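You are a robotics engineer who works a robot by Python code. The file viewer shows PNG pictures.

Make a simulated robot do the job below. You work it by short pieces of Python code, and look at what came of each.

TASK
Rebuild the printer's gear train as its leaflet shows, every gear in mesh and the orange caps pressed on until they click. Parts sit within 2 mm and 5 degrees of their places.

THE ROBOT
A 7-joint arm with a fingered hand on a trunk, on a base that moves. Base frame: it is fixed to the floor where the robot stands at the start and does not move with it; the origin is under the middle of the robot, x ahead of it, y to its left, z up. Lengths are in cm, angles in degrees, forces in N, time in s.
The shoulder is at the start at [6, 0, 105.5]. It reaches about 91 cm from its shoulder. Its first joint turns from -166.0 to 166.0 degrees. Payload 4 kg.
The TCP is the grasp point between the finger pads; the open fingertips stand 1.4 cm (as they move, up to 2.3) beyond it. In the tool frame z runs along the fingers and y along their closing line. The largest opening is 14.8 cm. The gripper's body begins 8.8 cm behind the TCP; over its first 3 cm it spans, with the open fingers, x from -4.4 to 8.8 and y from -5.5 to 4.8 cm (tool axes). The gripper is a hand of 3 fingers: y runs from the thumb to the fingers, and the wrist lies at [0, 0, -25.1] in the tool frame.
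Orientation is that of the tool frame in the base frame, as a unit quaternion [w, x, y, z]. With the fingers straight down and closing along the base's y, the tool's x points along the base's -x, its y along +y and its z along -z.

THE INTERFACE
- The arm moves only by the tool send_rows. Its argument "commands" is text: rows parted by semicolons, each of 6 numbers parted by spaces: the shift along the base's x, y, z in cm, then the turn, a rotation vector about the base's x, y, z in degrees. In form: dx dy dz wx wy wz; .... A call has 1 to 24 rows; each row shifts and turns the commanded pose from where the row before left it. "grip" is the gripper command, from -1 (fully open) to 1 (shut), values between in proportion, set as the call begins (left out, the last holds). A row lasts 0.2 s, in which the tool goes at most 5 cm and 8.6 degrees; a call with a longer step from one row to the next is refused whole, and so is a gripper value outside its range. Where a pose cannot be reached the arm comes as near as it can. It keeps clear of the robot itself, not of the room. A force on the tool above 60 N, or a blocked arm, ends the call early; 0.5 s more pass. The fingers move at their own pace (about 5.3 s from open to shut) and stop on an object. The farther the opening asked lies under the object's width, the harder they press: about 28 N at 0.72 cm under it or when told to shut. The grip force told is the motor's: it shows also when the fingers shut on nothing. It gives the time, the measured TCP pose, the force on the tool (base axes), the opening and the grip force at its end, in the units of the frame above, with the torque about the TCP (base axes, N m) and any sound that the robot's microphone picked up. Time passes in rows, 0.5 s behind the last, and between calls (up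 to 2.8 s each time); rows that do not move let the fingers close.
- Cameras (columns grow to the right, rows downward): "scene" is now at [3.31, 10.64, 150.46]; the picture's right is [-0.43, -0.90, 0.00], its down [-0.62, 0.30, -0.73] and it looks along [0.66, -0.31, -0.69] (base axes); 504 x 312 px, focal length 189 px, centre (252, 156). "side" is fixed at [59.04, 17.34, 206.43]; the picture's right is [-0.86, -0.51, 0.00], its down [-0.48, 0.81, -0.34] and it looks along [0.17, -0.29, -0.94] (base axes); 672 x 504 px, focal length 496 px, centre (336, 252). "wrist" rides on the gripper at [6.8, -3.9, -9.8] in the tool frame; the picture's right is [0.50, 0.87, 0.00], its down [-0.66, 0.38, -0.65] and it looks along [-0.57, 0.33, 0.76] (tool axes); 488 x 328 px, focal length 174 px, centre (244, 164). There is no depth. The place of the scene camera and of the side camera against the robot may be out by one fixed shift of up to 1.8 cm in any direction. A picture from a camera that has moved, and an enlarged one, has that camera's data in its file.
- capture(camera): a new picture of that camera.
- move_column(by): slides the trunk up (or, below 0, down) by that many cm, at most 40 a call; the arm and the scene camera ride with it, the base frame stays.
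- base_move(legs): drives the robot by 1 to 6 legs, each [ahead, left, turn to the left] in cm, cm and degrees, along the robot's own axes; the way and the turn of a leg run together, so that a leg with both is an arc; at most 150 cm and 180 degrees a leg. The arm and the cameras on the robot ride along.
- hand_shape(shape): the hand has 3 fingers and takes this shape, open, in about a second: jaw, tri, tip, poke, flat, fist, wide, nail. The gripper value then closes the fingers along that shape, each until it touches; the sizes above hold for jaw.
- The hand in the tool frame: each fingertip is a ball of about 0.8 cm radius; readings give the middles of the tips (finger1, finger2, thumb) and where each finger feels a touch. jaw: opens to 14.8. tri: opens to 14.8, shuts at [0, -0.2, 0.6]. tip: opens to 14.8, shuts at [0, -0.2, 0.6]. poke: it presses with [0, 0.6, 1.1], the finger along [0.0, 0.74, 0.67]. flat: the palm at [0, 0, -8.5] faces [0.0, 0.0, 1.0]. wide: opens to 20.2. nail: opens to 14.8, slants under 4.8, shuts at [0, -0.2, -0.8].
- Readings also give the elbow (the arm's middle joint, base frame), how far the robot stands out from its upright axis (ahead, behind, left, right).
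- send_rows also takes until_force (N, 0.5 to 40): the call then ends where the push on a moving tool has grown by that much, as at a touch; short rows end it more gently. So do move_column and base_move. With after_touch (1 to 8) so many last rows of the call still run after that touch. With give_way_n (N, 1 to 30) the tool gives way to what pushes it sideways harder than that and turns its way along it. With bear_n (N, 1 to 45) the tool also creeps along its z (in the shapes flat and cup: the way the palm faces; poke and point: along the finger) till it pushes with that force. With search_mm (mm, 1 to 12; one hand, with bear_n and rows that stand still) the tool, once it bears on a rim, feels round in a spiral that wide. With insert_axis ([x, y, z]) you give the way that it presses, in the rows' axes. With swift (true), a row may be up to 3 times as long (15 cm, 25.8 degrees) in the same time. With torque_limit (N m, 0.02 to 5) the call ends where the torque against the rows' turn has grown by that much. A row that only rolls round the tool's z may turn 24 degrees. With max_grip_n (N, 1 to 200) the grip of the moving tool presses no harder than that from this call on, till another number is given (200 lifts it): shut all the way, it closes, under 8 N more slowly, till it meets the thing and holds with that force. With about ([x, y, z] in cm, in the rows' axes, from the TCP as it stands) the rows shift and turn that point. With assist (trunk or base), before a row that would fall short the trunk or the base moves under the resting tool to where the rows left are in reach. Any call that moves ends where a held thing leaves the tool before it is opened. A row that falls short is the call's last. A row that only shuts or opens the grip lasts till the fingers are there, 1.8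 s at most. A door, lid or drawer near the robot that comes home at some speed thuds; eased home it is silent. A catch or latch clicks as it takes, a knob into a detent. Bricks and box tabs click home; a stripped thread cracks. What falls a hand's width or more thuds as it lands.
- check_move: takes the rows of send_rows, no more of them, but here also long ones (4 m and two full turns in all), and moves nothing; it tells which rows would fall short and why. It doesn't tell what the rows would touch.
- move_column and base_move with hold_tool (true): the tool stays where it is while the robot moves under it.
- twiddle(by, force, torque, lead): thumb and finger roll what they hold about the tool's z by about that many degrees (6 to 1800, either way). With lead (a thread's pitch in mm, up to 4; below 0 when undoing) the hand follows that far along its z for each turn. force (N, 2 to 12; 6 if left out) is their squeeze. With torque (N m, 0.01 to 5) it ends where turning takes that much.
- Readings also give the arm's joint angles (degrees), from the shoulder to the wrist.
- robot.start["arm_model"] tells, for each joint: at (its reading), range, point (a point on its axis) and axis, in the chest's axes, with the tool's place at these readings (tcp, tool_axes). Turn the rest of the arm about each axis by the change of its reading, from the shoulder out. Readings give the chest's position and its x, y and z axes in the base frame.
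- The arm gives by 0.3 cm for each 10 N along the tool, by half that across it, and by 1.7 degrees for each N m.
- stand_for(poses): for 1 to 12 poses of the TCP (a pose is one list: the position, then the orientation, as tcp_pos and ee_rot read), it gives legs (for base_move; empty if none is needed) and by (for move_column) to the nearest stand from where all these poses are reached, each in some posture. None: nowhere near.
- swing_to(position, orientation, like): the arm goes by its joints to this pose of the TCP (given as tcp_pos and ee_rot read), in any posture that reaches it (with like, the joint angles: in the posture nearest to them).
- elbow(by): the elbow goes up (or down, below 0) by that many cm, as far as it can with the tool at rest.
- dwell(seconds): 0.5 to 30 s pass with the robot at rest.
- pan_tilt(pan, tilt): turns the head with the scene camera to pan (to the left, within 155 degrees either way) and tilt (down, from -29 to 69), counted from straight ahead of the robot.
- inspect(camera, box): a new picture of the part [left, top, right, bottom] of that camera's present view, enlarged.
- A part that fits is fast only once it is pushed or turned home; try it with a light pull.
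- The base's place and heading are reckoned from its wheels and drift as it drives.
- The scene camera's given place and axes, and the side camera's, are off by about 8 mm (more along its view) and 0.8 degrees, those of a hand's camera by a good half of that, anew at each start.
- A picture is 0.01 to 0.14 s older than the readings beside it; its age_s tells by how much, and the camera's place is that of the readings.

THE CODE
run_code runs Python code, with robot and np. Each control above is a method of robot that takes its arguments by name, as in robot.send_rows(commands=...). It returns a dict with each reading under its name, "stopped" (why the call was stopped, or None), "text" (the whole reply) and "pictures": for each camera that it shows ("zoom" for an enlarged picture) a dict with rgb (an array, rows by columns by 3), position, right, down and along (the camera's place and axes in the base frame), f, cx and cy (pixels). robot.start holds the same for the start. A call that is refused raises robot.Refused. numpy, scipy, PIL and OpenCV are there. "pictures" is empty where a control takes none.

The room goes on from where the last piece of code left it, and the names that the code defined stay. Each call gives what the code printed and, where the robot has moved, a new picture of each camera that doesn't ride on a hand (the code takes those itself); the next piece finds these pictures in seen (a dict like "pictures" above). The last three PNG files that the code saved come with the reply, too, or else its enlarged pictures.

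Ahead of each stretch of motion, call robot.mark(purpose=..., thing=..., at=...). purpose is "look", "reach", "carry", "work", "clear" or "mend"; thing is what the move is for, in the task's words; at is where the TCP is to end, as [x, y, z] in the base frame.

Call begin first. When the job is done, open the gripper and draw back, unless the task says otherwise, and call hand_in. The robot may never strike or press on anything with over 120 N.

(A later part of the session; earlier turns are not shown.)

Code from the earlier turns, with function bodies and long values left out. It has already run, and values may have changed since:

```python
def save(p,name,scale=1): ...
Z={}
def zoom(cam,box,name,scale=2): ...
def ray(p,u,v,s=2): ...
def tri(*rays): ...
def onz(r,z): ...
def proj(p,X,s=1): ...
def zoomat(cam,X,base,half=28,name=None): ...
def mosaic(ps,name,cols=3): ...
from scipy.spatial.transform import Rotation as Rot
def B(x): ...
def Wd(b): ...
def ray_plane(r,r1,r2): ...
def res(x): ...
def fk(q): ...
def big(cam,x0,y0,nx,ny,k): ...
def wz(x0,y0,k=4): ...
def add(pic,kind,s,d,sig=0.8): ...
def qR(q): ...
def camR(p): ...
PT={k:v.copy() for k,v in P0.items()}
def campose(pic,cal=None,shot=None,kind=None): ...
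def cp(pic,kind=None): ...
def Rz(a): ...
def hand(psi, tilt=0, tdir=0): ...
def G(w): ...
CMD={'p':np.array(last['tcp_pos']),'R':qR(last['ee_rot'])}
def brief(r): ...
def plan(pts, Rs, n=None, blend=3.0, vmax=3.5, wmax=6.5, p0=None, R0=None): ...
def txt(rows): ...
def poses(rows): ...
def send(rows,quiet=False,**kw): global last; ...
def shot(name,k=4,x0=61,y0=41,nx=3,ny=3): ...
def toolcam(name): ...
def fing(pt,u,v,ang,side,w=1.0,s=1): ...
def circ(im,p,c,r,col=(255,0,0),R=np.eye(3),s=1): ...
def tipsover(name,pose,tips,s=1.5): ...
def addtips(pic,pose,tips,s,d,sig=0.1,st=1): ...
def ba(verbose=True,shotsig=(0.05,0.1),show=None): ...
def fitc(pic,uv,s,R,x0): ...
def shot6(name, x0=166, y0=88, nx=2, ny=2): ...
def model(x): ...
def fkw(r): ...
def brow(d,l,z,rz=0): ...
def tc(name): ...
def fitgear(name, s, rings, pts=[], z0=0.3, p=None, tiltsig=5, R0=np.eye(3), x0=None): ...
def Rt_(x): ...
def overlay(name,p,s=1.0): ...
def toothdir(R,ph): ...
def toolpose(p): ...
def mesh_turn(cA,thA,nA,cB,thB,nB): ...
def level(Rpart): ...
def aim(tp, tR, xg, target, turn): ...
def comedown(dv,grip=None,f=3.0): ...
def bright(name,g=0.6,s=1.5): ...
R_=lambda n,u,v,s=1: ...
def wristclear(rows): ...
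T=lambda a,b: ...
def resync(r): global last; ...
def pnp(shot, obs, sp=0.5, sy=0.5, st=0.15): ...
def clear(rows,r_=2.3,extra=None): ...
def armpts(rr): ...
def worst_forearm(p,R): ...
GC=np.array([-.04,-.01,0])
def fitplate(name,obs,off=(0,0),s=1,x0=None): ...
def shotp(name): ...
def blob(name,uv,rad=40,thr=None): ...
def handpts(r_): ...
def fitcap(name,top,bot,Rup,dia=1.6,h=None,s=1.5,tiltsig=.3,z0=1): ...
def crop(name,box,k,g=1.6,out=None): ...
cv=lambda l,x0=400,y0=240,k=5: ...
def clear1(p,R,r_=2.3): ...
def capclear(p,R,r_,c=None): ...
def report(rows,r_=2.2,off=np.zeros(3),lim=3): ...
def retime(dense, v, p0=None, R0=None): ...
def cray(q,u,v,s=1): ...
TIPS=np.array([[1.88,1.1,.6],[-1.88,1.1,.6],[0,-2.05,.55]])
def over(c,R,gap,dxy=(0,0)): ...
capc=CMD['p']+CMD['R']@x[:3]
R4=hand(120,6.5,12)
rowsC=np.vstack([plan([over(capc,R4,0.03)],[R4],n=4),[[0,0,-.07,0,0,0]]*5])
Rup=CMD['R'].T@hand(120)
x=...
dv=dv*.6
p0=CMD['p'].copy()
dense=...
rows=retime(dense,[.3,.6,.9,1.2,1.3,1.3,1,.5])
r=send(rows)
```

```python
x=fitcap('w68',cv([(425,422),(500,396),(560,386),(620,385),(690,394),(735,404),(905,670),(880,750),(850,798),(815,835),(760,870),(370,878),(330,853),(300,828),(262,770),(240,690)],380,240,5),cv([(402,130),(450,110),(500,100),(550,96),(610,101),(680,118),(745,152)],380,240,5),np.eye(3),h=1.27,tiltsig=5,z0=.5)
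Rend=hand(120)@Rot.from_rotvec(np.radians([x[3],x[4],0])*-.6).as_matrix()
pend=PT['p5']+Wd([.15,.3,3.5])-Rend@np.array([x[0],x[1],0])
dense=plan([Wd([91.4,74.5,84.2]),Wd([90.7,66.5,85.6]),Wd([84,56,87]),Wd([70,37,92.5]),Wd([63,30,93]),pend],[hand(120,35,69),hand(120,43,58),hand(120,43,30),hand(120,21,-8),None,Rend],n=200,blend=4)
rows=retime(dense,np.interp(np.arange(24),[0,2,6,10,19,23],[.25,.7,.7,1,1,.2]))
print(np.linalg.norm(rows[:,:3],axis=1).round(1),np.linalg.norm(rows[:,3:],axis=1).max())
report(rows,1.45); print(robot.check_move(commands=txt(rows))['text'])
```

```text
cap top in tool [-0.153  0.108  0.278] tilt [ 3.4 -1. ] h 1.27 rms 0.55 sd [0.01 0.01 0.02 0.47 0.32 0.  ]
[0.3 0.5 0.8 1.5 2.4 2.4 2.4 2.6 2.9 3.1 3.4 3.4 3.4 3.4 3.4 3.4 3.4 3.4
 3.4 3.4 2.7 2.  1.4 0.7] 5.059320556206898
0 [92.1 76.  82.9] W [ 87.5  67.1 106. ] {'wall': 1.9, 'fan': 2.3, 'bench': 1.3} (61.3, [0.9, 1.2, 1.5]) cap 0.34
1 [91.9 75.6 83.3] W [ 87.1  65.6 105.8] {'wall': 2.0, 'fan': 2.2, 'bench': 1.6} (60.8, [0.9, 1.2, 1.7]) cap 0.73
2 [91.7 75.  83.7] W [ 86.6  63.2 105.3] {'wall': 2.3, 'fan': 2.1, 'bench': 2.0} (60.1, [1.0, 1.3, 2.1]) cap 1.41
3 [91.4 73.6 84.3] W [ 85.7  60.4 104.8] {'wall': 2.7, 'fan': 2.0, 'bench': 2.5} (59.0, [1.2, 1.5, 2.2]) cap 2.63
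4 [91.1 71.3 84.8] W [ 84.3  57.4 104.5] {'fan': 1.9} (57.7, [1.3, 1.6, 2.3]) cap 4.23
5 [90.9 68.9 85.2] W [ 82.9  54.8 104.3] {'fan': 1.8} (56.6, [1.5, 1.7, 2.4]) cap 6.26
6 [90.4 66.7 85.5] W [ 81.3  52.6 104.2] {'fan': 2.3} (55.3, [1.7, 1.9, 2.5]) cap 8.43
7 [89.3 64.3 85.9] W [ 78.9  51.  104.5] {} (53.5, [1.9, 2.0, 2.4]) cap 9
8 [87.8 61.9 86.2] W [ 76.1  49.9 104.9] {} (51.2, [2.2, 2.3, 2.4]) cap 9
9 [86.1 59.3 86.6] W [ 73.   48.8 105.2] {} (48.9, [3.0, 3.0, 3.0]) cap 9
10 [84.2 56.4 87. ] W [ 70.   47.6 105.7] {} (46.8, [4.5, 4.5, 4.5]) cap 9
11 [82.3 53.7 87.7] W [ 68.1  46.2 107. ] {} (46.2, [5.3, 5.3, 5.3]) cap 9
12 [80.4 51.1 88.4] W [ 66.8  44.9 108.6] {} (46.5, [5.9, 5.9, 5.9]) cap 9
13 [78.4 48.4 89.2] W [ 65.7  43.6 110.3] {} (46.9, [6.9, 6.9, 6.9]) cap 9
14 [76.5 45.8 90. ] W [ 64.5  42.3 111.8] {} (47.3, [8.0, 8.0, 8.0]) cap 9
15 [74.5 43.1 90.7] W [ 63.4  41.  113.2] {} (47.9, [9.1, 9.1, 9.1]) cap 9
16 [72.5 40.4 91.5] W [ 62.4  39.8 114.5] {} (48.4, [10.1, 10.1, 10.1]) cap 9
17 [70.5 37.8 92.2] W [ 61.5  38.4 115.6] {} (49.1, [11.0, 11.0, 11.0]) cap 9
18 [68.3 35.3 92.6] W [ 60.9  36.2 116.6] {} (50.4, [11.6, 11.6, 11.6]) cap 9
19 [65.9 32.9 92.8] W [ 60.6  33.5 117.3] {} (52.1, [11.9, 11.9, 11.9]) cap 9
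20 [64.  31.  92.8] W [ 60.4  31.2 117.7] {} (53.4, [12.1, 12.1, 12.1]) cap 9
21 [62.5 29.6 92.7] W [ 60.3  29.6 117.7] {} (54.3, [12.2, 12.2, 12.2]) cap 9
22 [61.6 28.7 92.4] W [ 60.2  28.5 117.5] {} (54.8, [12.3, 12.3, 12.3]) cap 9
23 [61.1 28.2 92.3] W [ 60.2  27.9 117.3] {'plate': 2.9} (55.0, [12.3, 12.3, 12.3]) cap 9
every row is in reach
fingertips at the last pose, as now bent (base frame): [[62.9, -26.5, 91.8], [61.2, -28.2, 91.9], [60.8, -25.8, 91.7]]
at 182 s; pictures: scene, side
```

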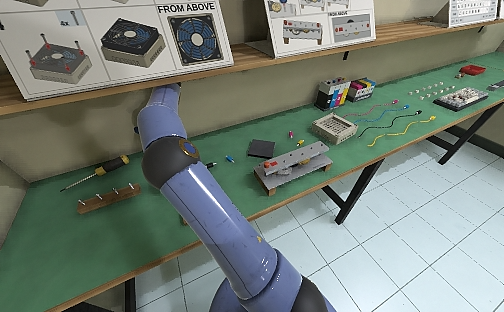

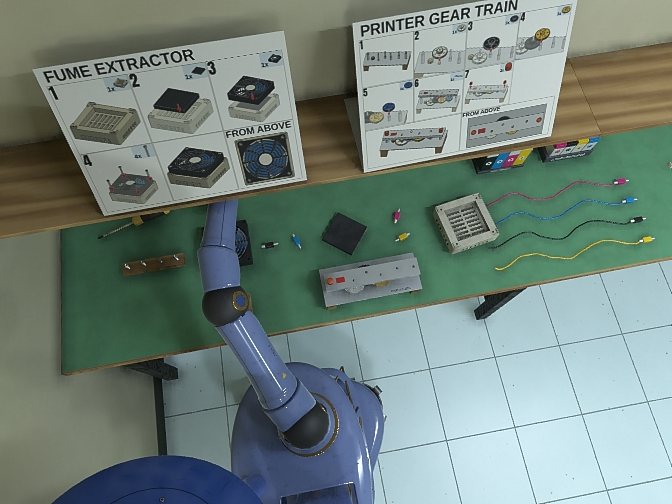

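```python
r=send(rows)
shot6('w69',86,0,3,4); bright('w69',.7,1.25)
shot6('w70',166,88,2,2); crop('w70',(380,180,620,440),5,g=2.0)
p=big('scene',250,135,1,1,6); Z['c70']=p; save(p,'c70.png',2.5)
```

```text
t 186.9 tcpB [61.1  28.23 92.22] cmdB [61.09 28.2  92.25] rot err [ 0.16  0.13 -0.07] F [0.2 0.4 0.1] T [ 0.01 -0.01 -0.02] w 1.34 ff 7.2 stopped None
    fingertips: [[1.18, 0.65, 0.6], [-1.35, 0.75, 0.48], [0.0, -1.34, 0.51]] | touch: [[0.58, 0.34, 0.56], [-0.78, 0.39, 0.5], [-0.01, -0.84, 0.56]] | joint angles: [-1.0, 28.9, -71.8, 80.8, 29.4, 89.5, -69.3] | joints allow a turn about the tool's z of: [260.0, -110.0] | trunk travel left (down, up): [-28.9, 30.1] elbowB [ 47.4  57.2 114.1]
cam in tool [ 6.875 -4.17  -9.662] cam in cmd [ 6.889 -4.137 -9.656]
cam in tool [ 6.875 -4.17  -9.662] cam in cmd [ 6.889 -4.137 -9.656]
at 187 s; pictures: scene, side, w70.png, w70_c.png, c70.png
```

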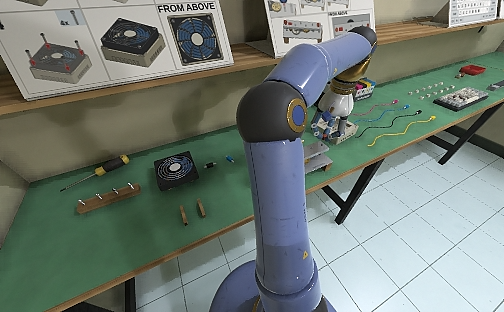

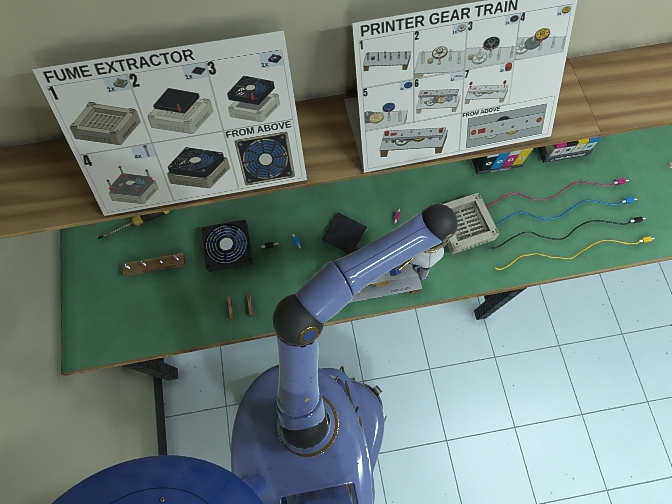

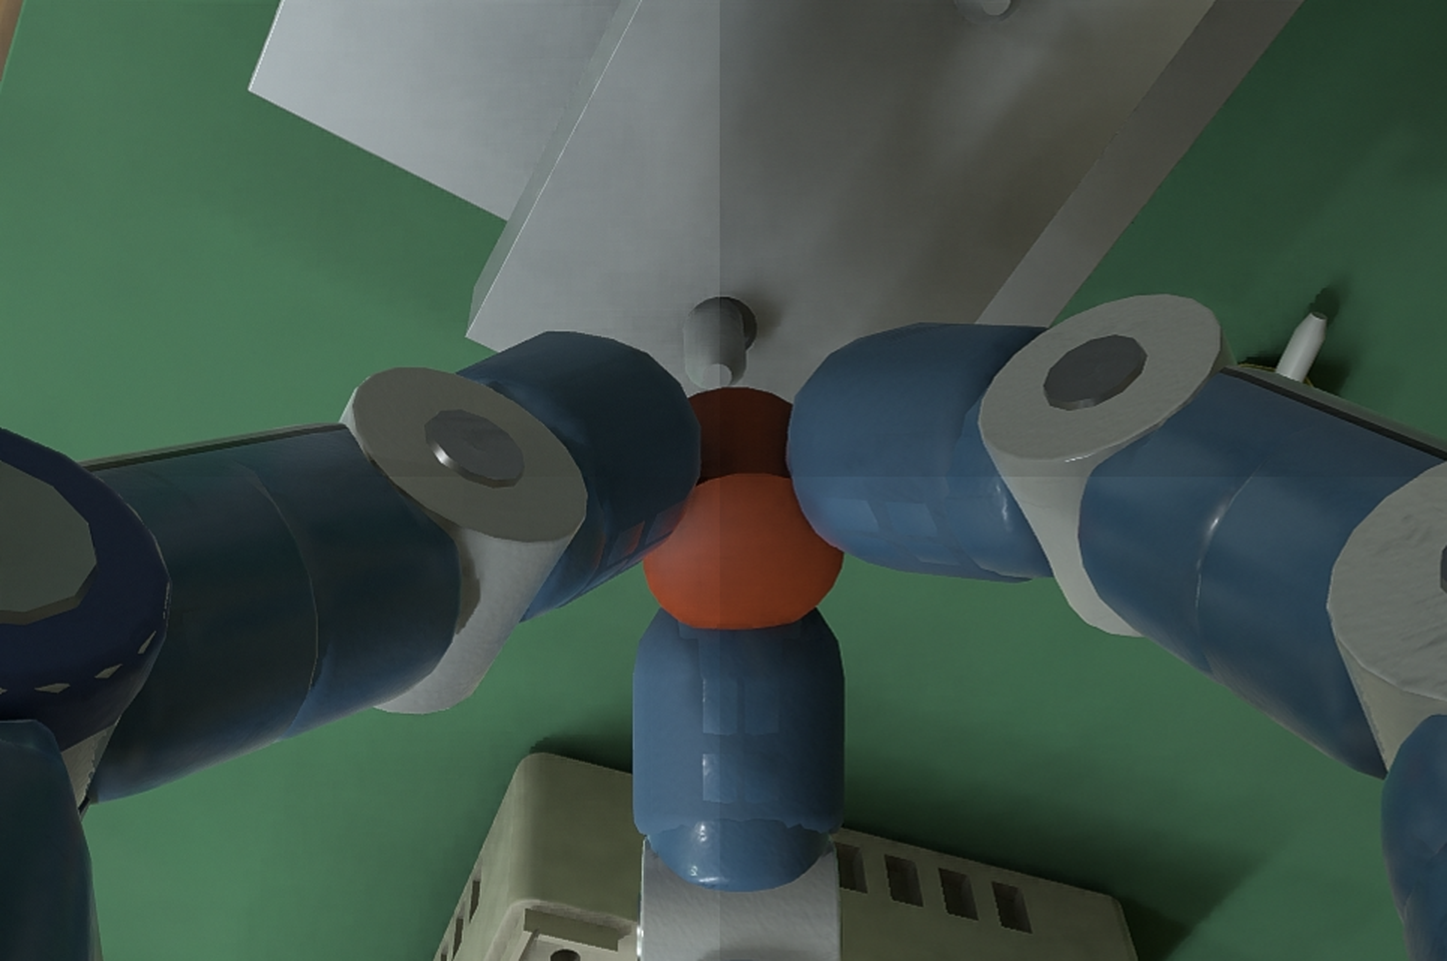

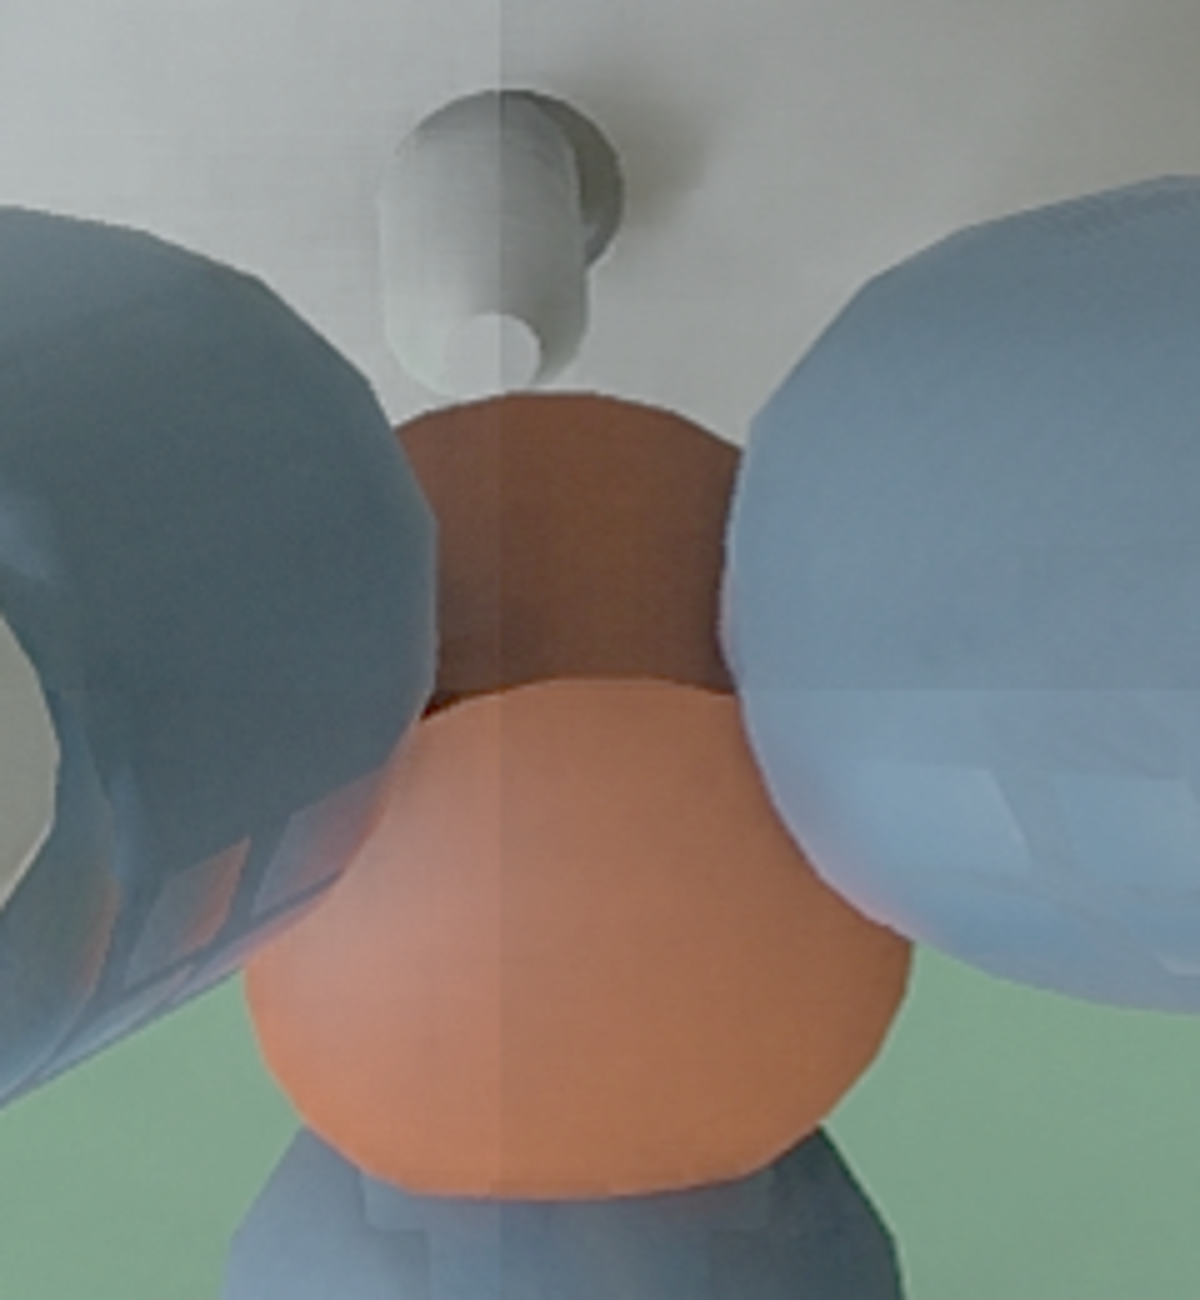

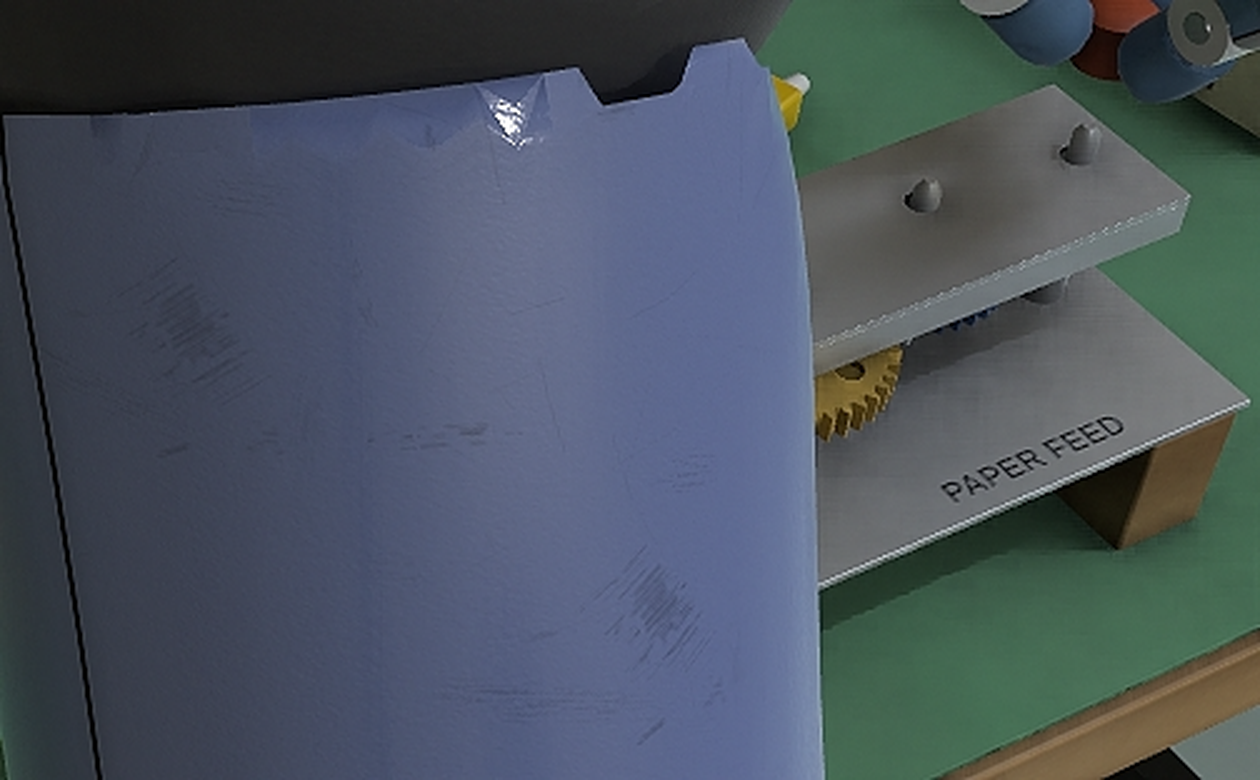

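```python
shot6('w71',166,0,3,3); bright('w71',.7,1.25)
```

```text
cam in tool [ 6.875 -4.17  -9.662] cam in cmd [ 6.889 -4.137 -9.656]
at 187 s; pictures: w71.png
```

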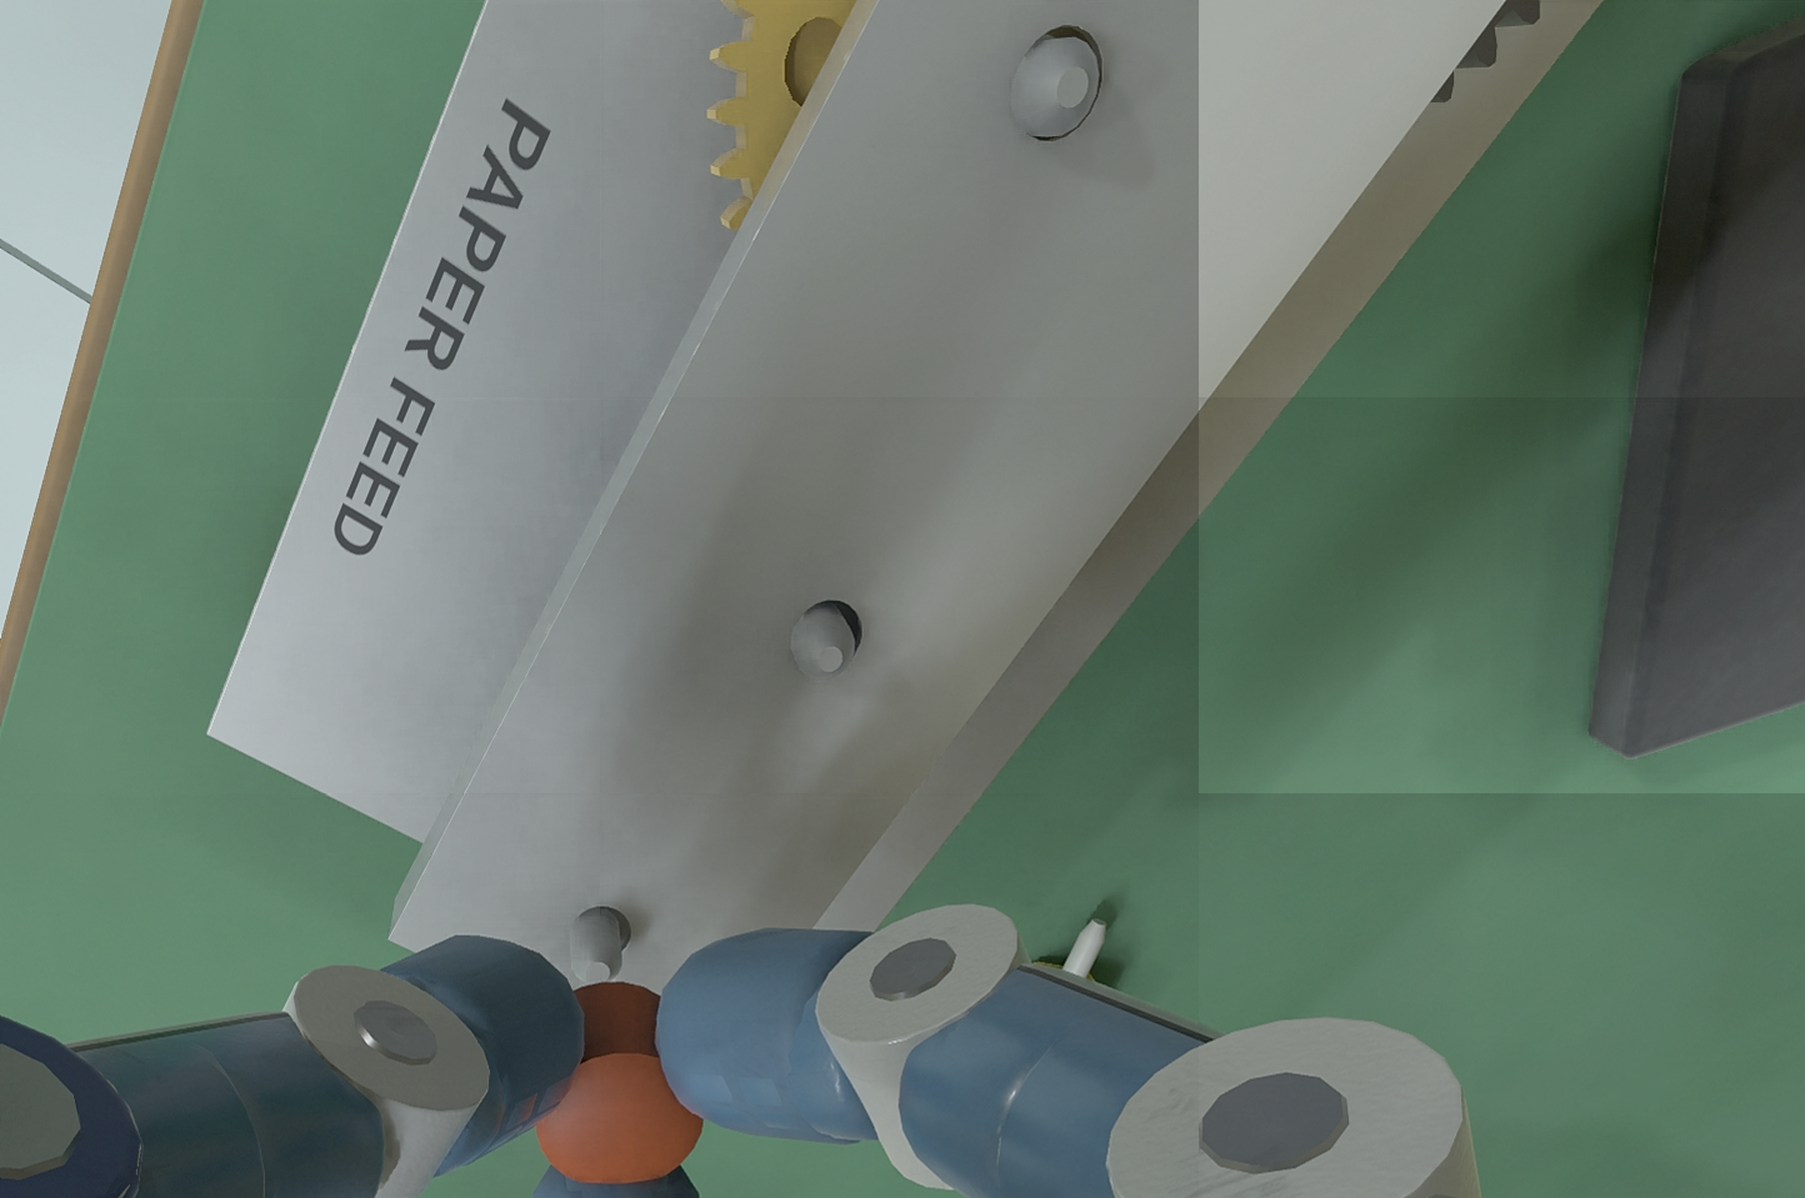

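```python
pnp('w71',[('w71',1.25,{'p3':(1072,87),'p4':(831,658),'p5':(598,971),'c2':(207.5,734)},1.0)],sp=.6,sy=.5)
tp,tR=toolpose(cp('w71')); print('tool',B(tp),'post in tool',tR.T@(PT['p5']-tp))
x=fitcap('w70',cv([(425,718),(500,690),(560,679),(620,677),(690,684),(735,696),(912,950),(900,1015),(870,1073),(820,1127),(770,1160),(365,1170),(330,1147),(302,1122),(268,1065),(245,980)],380,180,5),cv([(396,428),(450,405),(500,395),(555,391),(610,396),(680,413),(740,448)],380,180,5),np.eye(3),h=1.27,tiltsig=5,z0=.5)
bot=x[:3]+Rot.from_rotvec(np.radians([x[3],x[4],0])).as_matrix()@[0,0,1.27]
print('cap top',B(tp+tR@x[:3]),'bottom',B(tp+tR@bot),'post',B(PT['p5']),'by touch',B(tp+tR@np.array([-.08,0.03,.55])))
```

```text
pnp shift [ 0.123 -0.202 -0.006] turn [0.039 0.039 0.01 ] res [-0.8  0.1  0.8 -0.2  0.4  1.2 -0.2 -1.2]
tool [60.913 28.054 92.198] post in tool [-0.351  0.027  3.441]
cap top in tool [-0.129  0.109  0.273] tilt [ 4.  -1.7] h 1.27 rms 0.47 sd [0.01 0.01 0.02 0.46 0.32 0.  ]
cap top [61.031 27.928 91.928] bottom [60.984 27.905 90.659] post [61.053 27.744 88.756] by touch [60.961 27.98  91.649]
at 187 s; pictures: none, as the robot has not moved
```

```python
dv=Wd([.07,-.18,0])
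rows=[[dv[0]*a,dv[1]*a,z,0,0,0] for a,z in ((.3,-.25),(.4,-.45),(.3,-.45),(0,-.35),(0,-.25),(0,-.15))]+[[0,0,-.1,0,0,0]]*12
r=send(rows,until_force=2.5)
shot6('w72',166,88,2,2); crop('w72',(380,240,620,480),5,g=2.0)
p=big('scene',290,125,1,1,6); Z['c72']=p; save(p,'c72.png',2.5)
```

```text
t 191.2 tcpB [61.19 28.02 89.34] cmdB [61.16 28.02 89.15] rot err [ 0.16  0.13 -0.11] F [ 0.2 -0.6  2.1] T [0.01 0.01 0.01] w 1.34 ff 7.3 stopped stopped in row 18: the force on the tool changed by as much as was asked; the commanded pose now lies on the row's line, as far along as the tool got
    fingertips: [[1.05, 0.67, 0.66], [-1.35, 0.75, 0.48], [0.0, -1.34, 0.51]] | touch: [[0.54, 0.37, 0.49], [-0.84, 0.34, 0.55], [-0.12, -0.8, 0.45]] | joint angles: [-1.1, 29.5, -70.6, 84.9, 29.9, 85.0, -70.2] | joints allow a turn about the tool's z of: [260.0, -110.0] | trunk travel left (down, up): [-28.8, 30.2] | stopped in row 18: the force on the tool changed by as much as was asked; the commanded pose now lies on the row's line, as far along as the tool got elbowB [ 47.6  57.9 113.9]
cam in tool [ 6.79  -4.032 -9.779] cam in cmd [ 6.771 -3.996 -9.806]
at 191 s; pictures: scene, side, w72.png, w72_c.png, c72.png
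```

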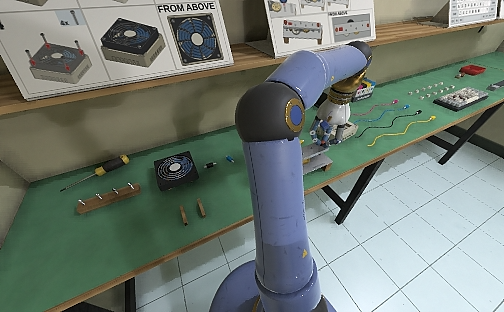

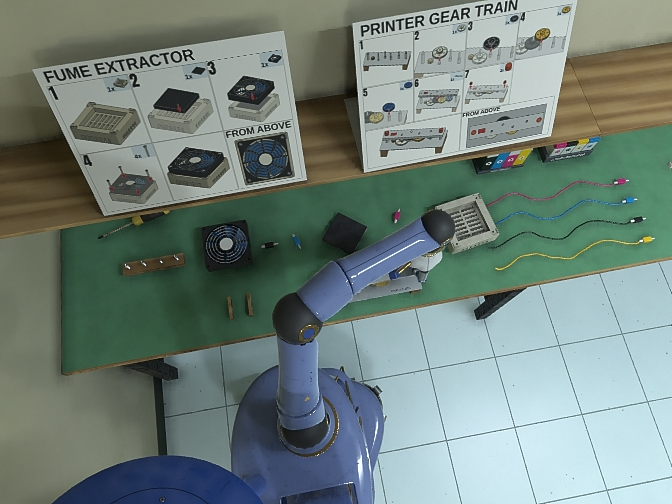

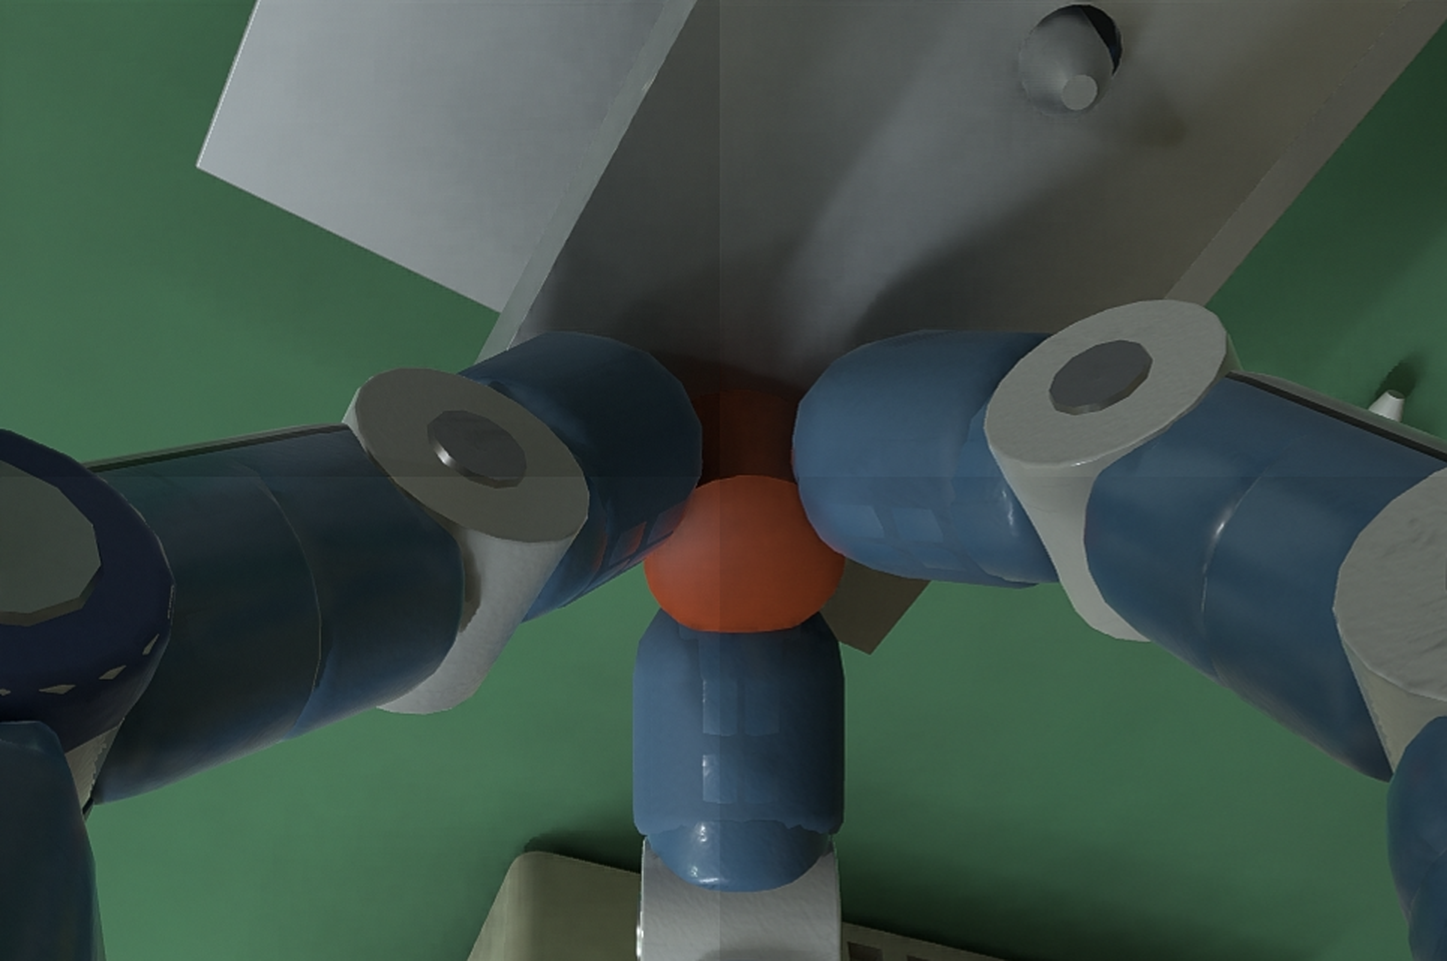

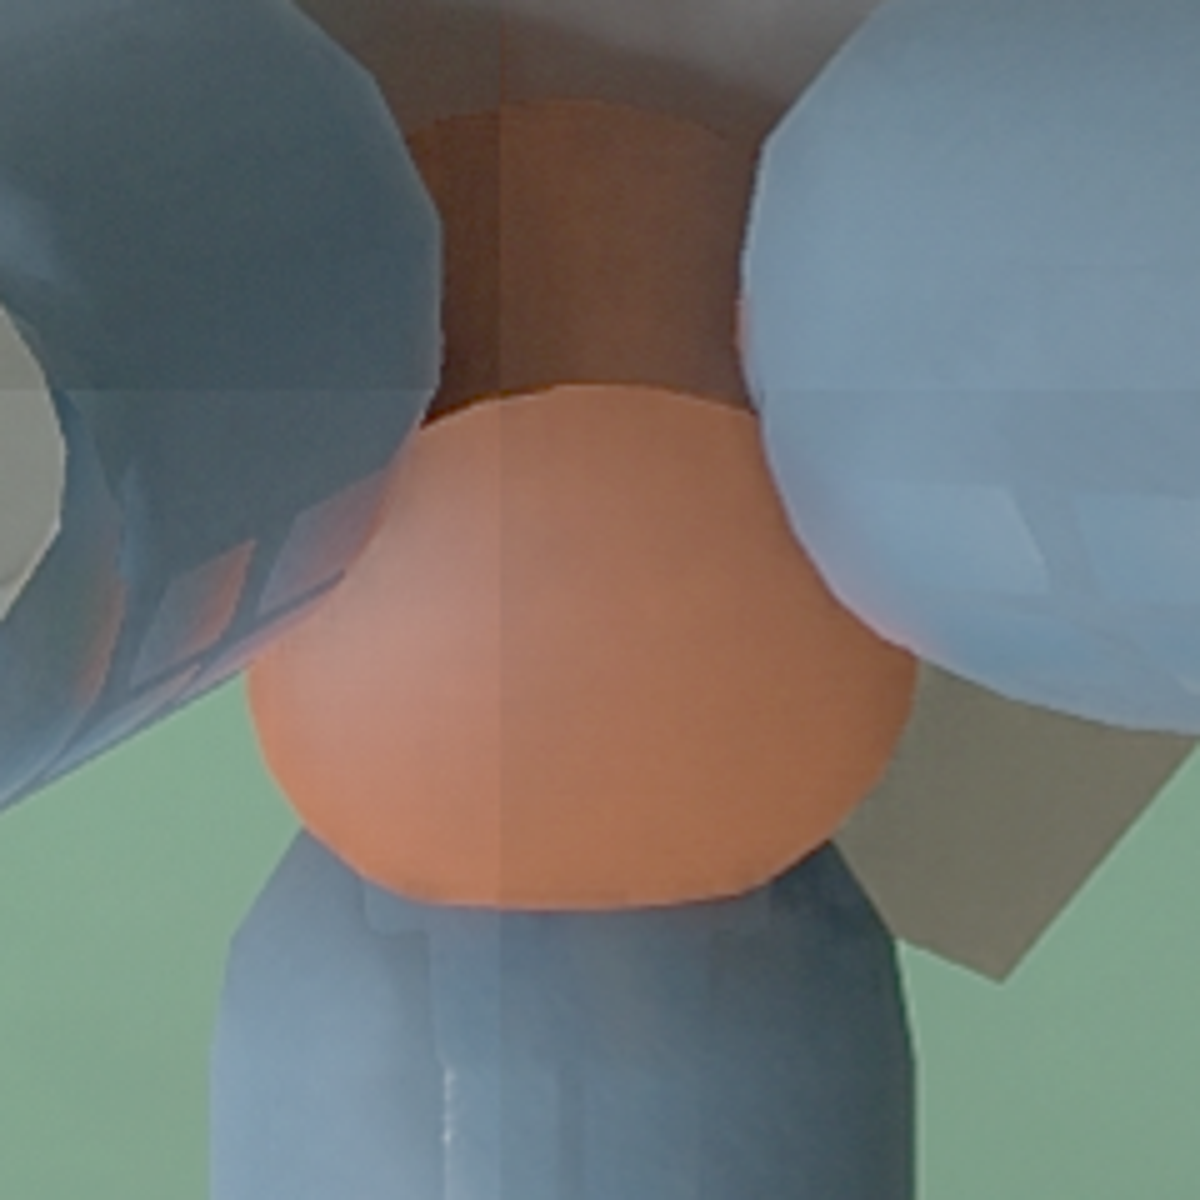

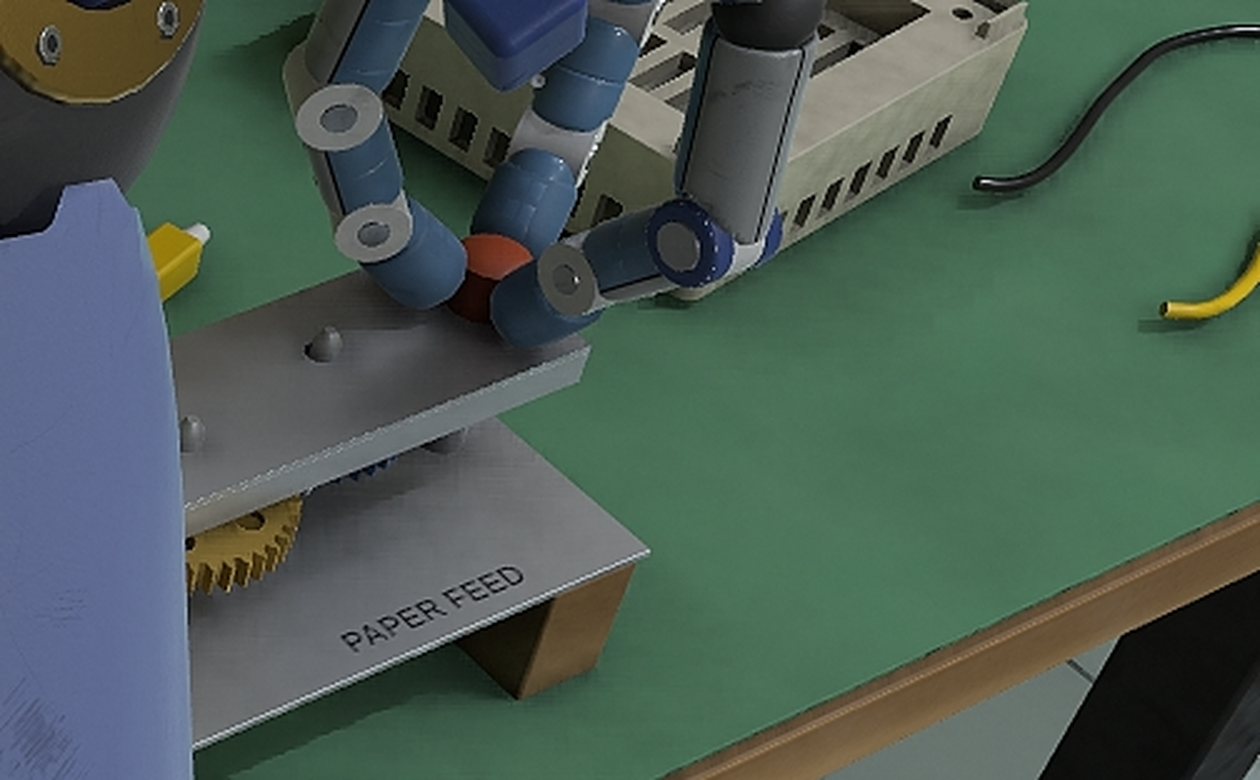

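```python
robot.mark(purpose='work',thing='orange cap',at=list(CMD['p']+np.array([0,0,-.3])))
r=send([[0,0,-.07,0,0,0]]*7,until_force=7.0)
if 'heard' not in r: r=send([[0]*6]*3)
shot6('w73',166,88,2,2); crop('w73',(380,240,620,480),5,g=2.0)
p=big('scene',290,125,1,1,6); Z['c73']=p; crop('c73',(140,50,260,170),8)
```

```text
t 192.9 tcpB [61.09 28.   89.16] cmdB [61.19 28.02 88.85] rot err [ 0.01  0.07 -0.11] F [0.5 0.7 6.4] T [-0.01  0.02  0.01] w 1.35 ff 7.4 stopped None
    fingertips: [[1.13, 0.56, 0.45], [-1.14, 0.62, 0.52], [0.0, -1.34, 0.51]] | touch: [[0.66, 0.39, 0.37], [-0.84, 0.46, 0.44], [-0.09, -0.83, 0.66]] | joint angles: [-1.0, 29.5, -70.5, 85.3, 29.9, 84.6, -70.3] | joints allow a turn about the tool's z of: [260.0, -110.0] | trunk travel left (down, up): [-28.8, 30.2] elbowB [ 47.6  57.9 113.9]
t 193.8 tcpB [61.1  28.   89.15] cmdB [61.19 28.02 88.85] rot err [ 0.01  0.07 -0.11] F [0.9 0.5 6. ] T [ 0.01  0.   -0.02] w 1.36 ff 6.6 stopped None
    mean force: [-0.12, 0.15, 6.44] | fingertips: [[1.19, 0.61, 0.54], [-1.14, 0.62, 0.52], [0.0, -1.34, 0.51]] | touch: [[0.6, 0.44, 0.45], [-0.7, 0.31, 0.44], [-0.12, -0.75, 0.61]] | joint angles: [-1.0, 29.5, -70.5, 85.3, 29.9, 84.6, -70.3] | joints allow a turn about the tool's z of: [260.0, -110.0] | trunk travel left (down, up): [-28.8, 30.2] elbowB [ 47.6  57.9 113.9]
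cam in tool [ 6.718 -4.065 -9.653] cam in cmd [ 6.709 -4.128 -9.962]
at 194 s; pictures: scene, side, w73.png, w73_c.png, c73_c.png
```

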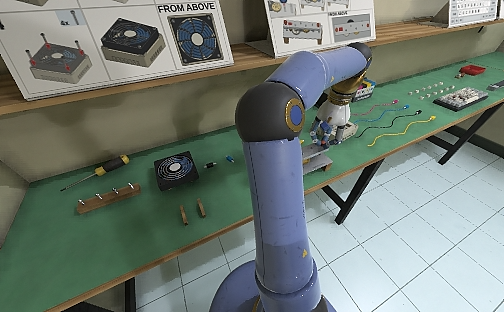

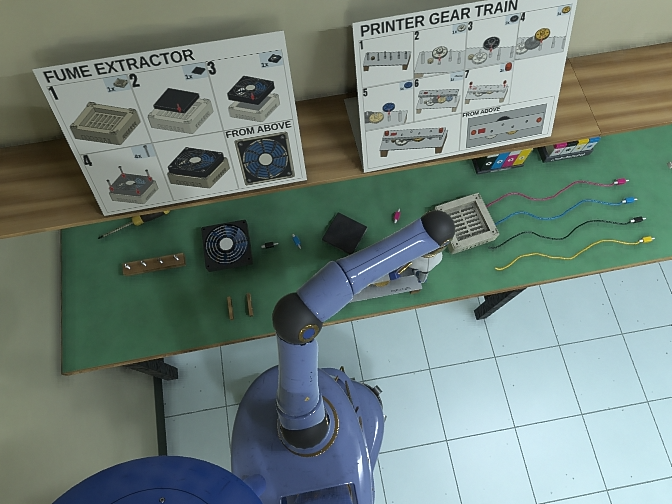

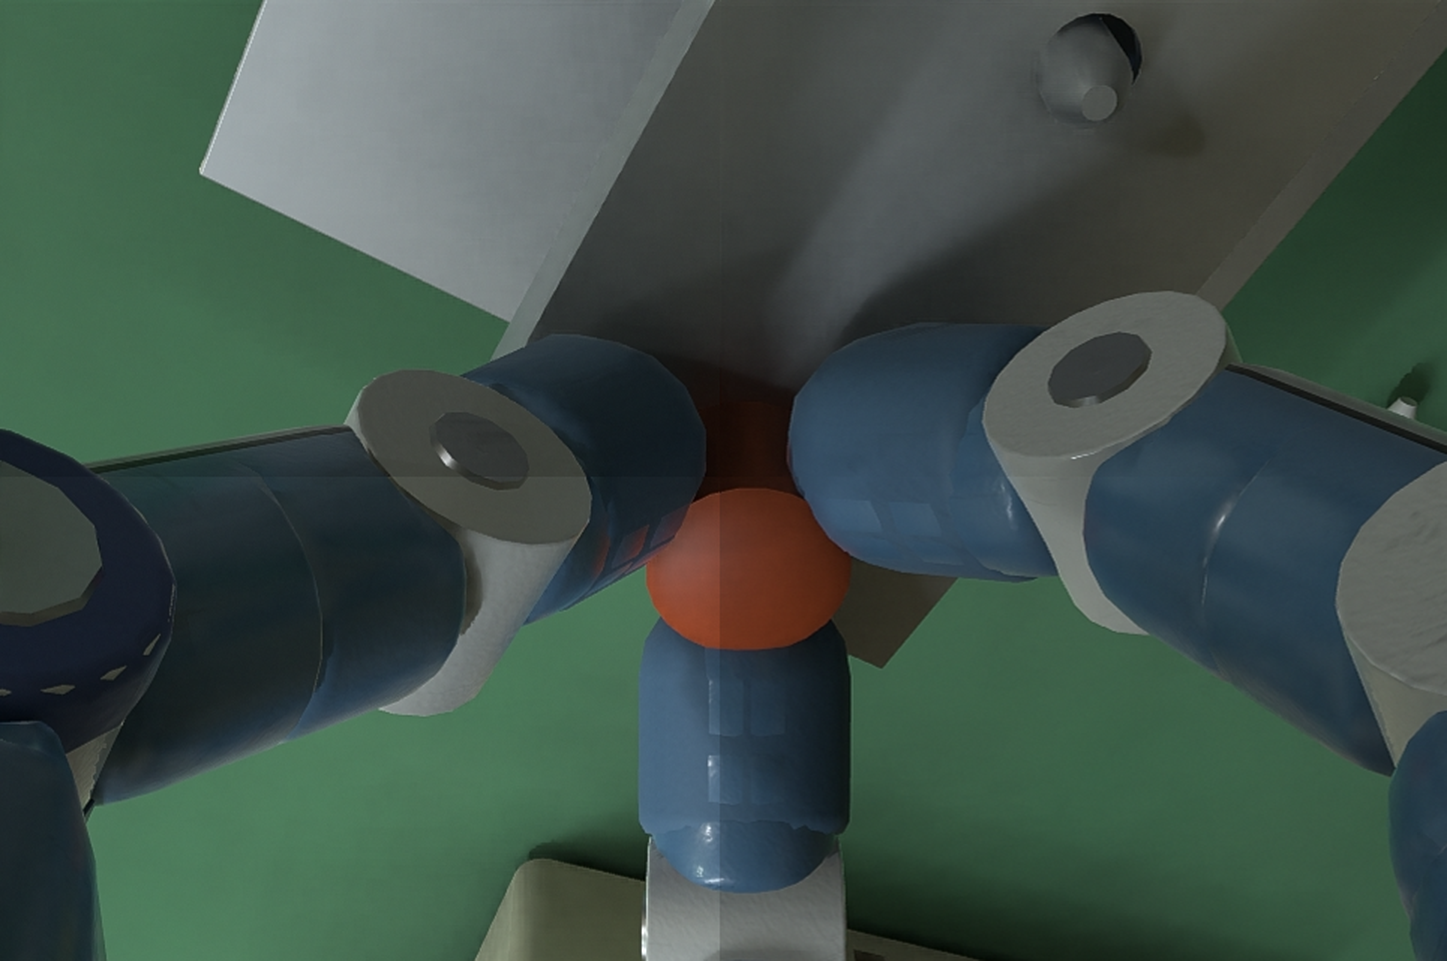

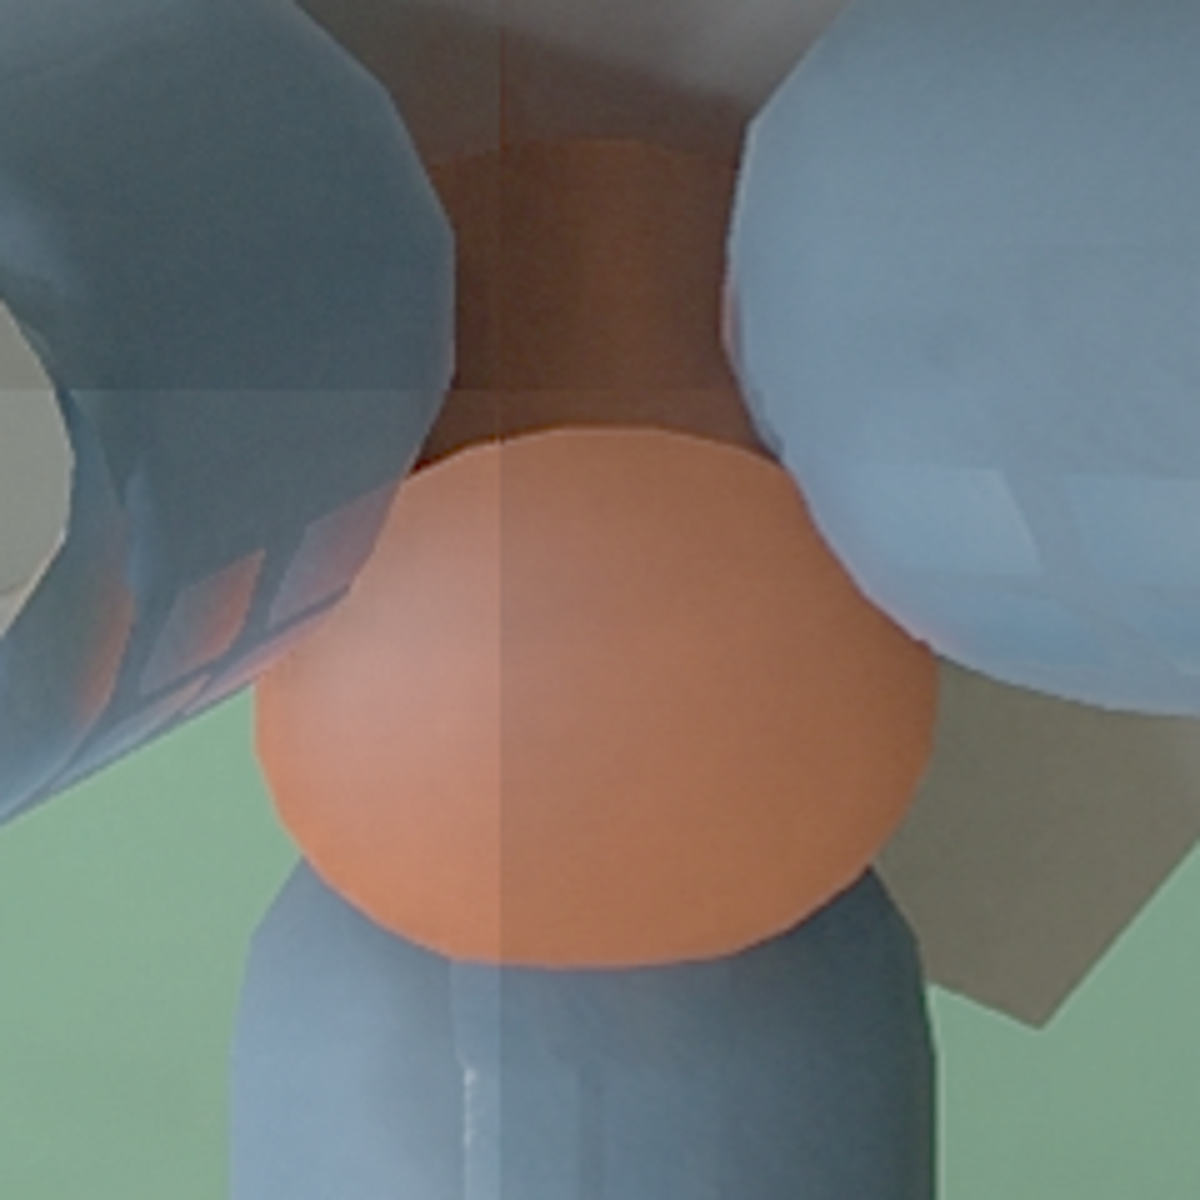

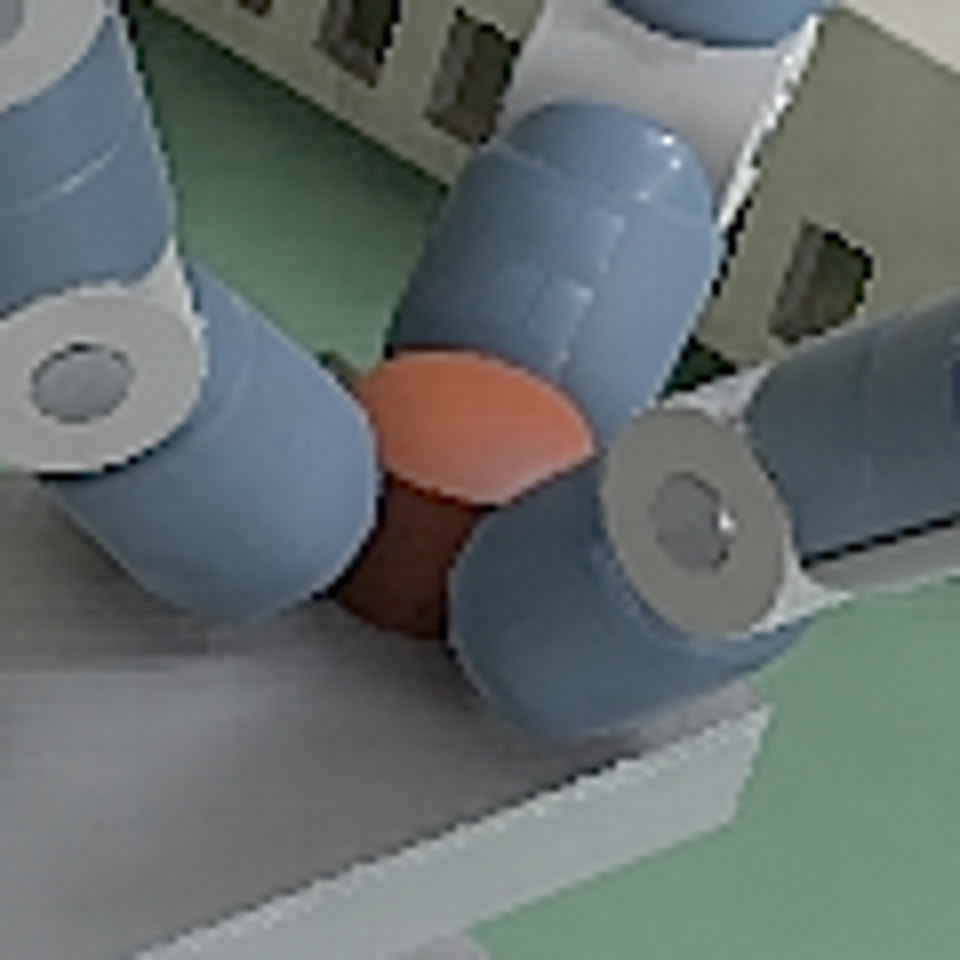

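```python
r=send([[0,0,-.06,0,0,0]]*3+[[0]*6]*3)
shot6('w74',166,88,2,2)
p=big('scene',290,125,1,1,6); Z['c74']=p; crop('c74',(140,50,260,170),8)
```

```text
t 195.1 tcpB [61.06 28.01 89.12] cmdB [61.19 28.02 88.67] rot err [ 0.01  0.07 -0.11] F [1.7 1.  9.4] T [-0.03 -0.   -0.03] w 1.37 ff 7.3 stopped None
    mean force: [0.33, 0.06, 8.81] | fingertips: [[1.04, 0.73, 0.6], [-1.14, 0.62, 0.52], [0.02, -1.24, 0.54]] | touch: [[0.83, 0.4, 0.75], [-0.8, 0.31, 0.38], [-0.22, -0.79, 0.65]] | joint angles: [-1.0, 29.5, -70.5, 85.5, 29.9, 84.5, -70.4] | joints allow a turn about the tool's z of: [260.0, -110.0] | trunk travel left (down, up): [-28.8, 30.2] elbowB [ 47.6  57.9 113.9]
cam in tool [ 6.725 -4.072 -9.653] cam in cmd [  6.722  -4.166 -10.113]
at 195 s; pictures: scene, side, w74.png, c74_c.png
```

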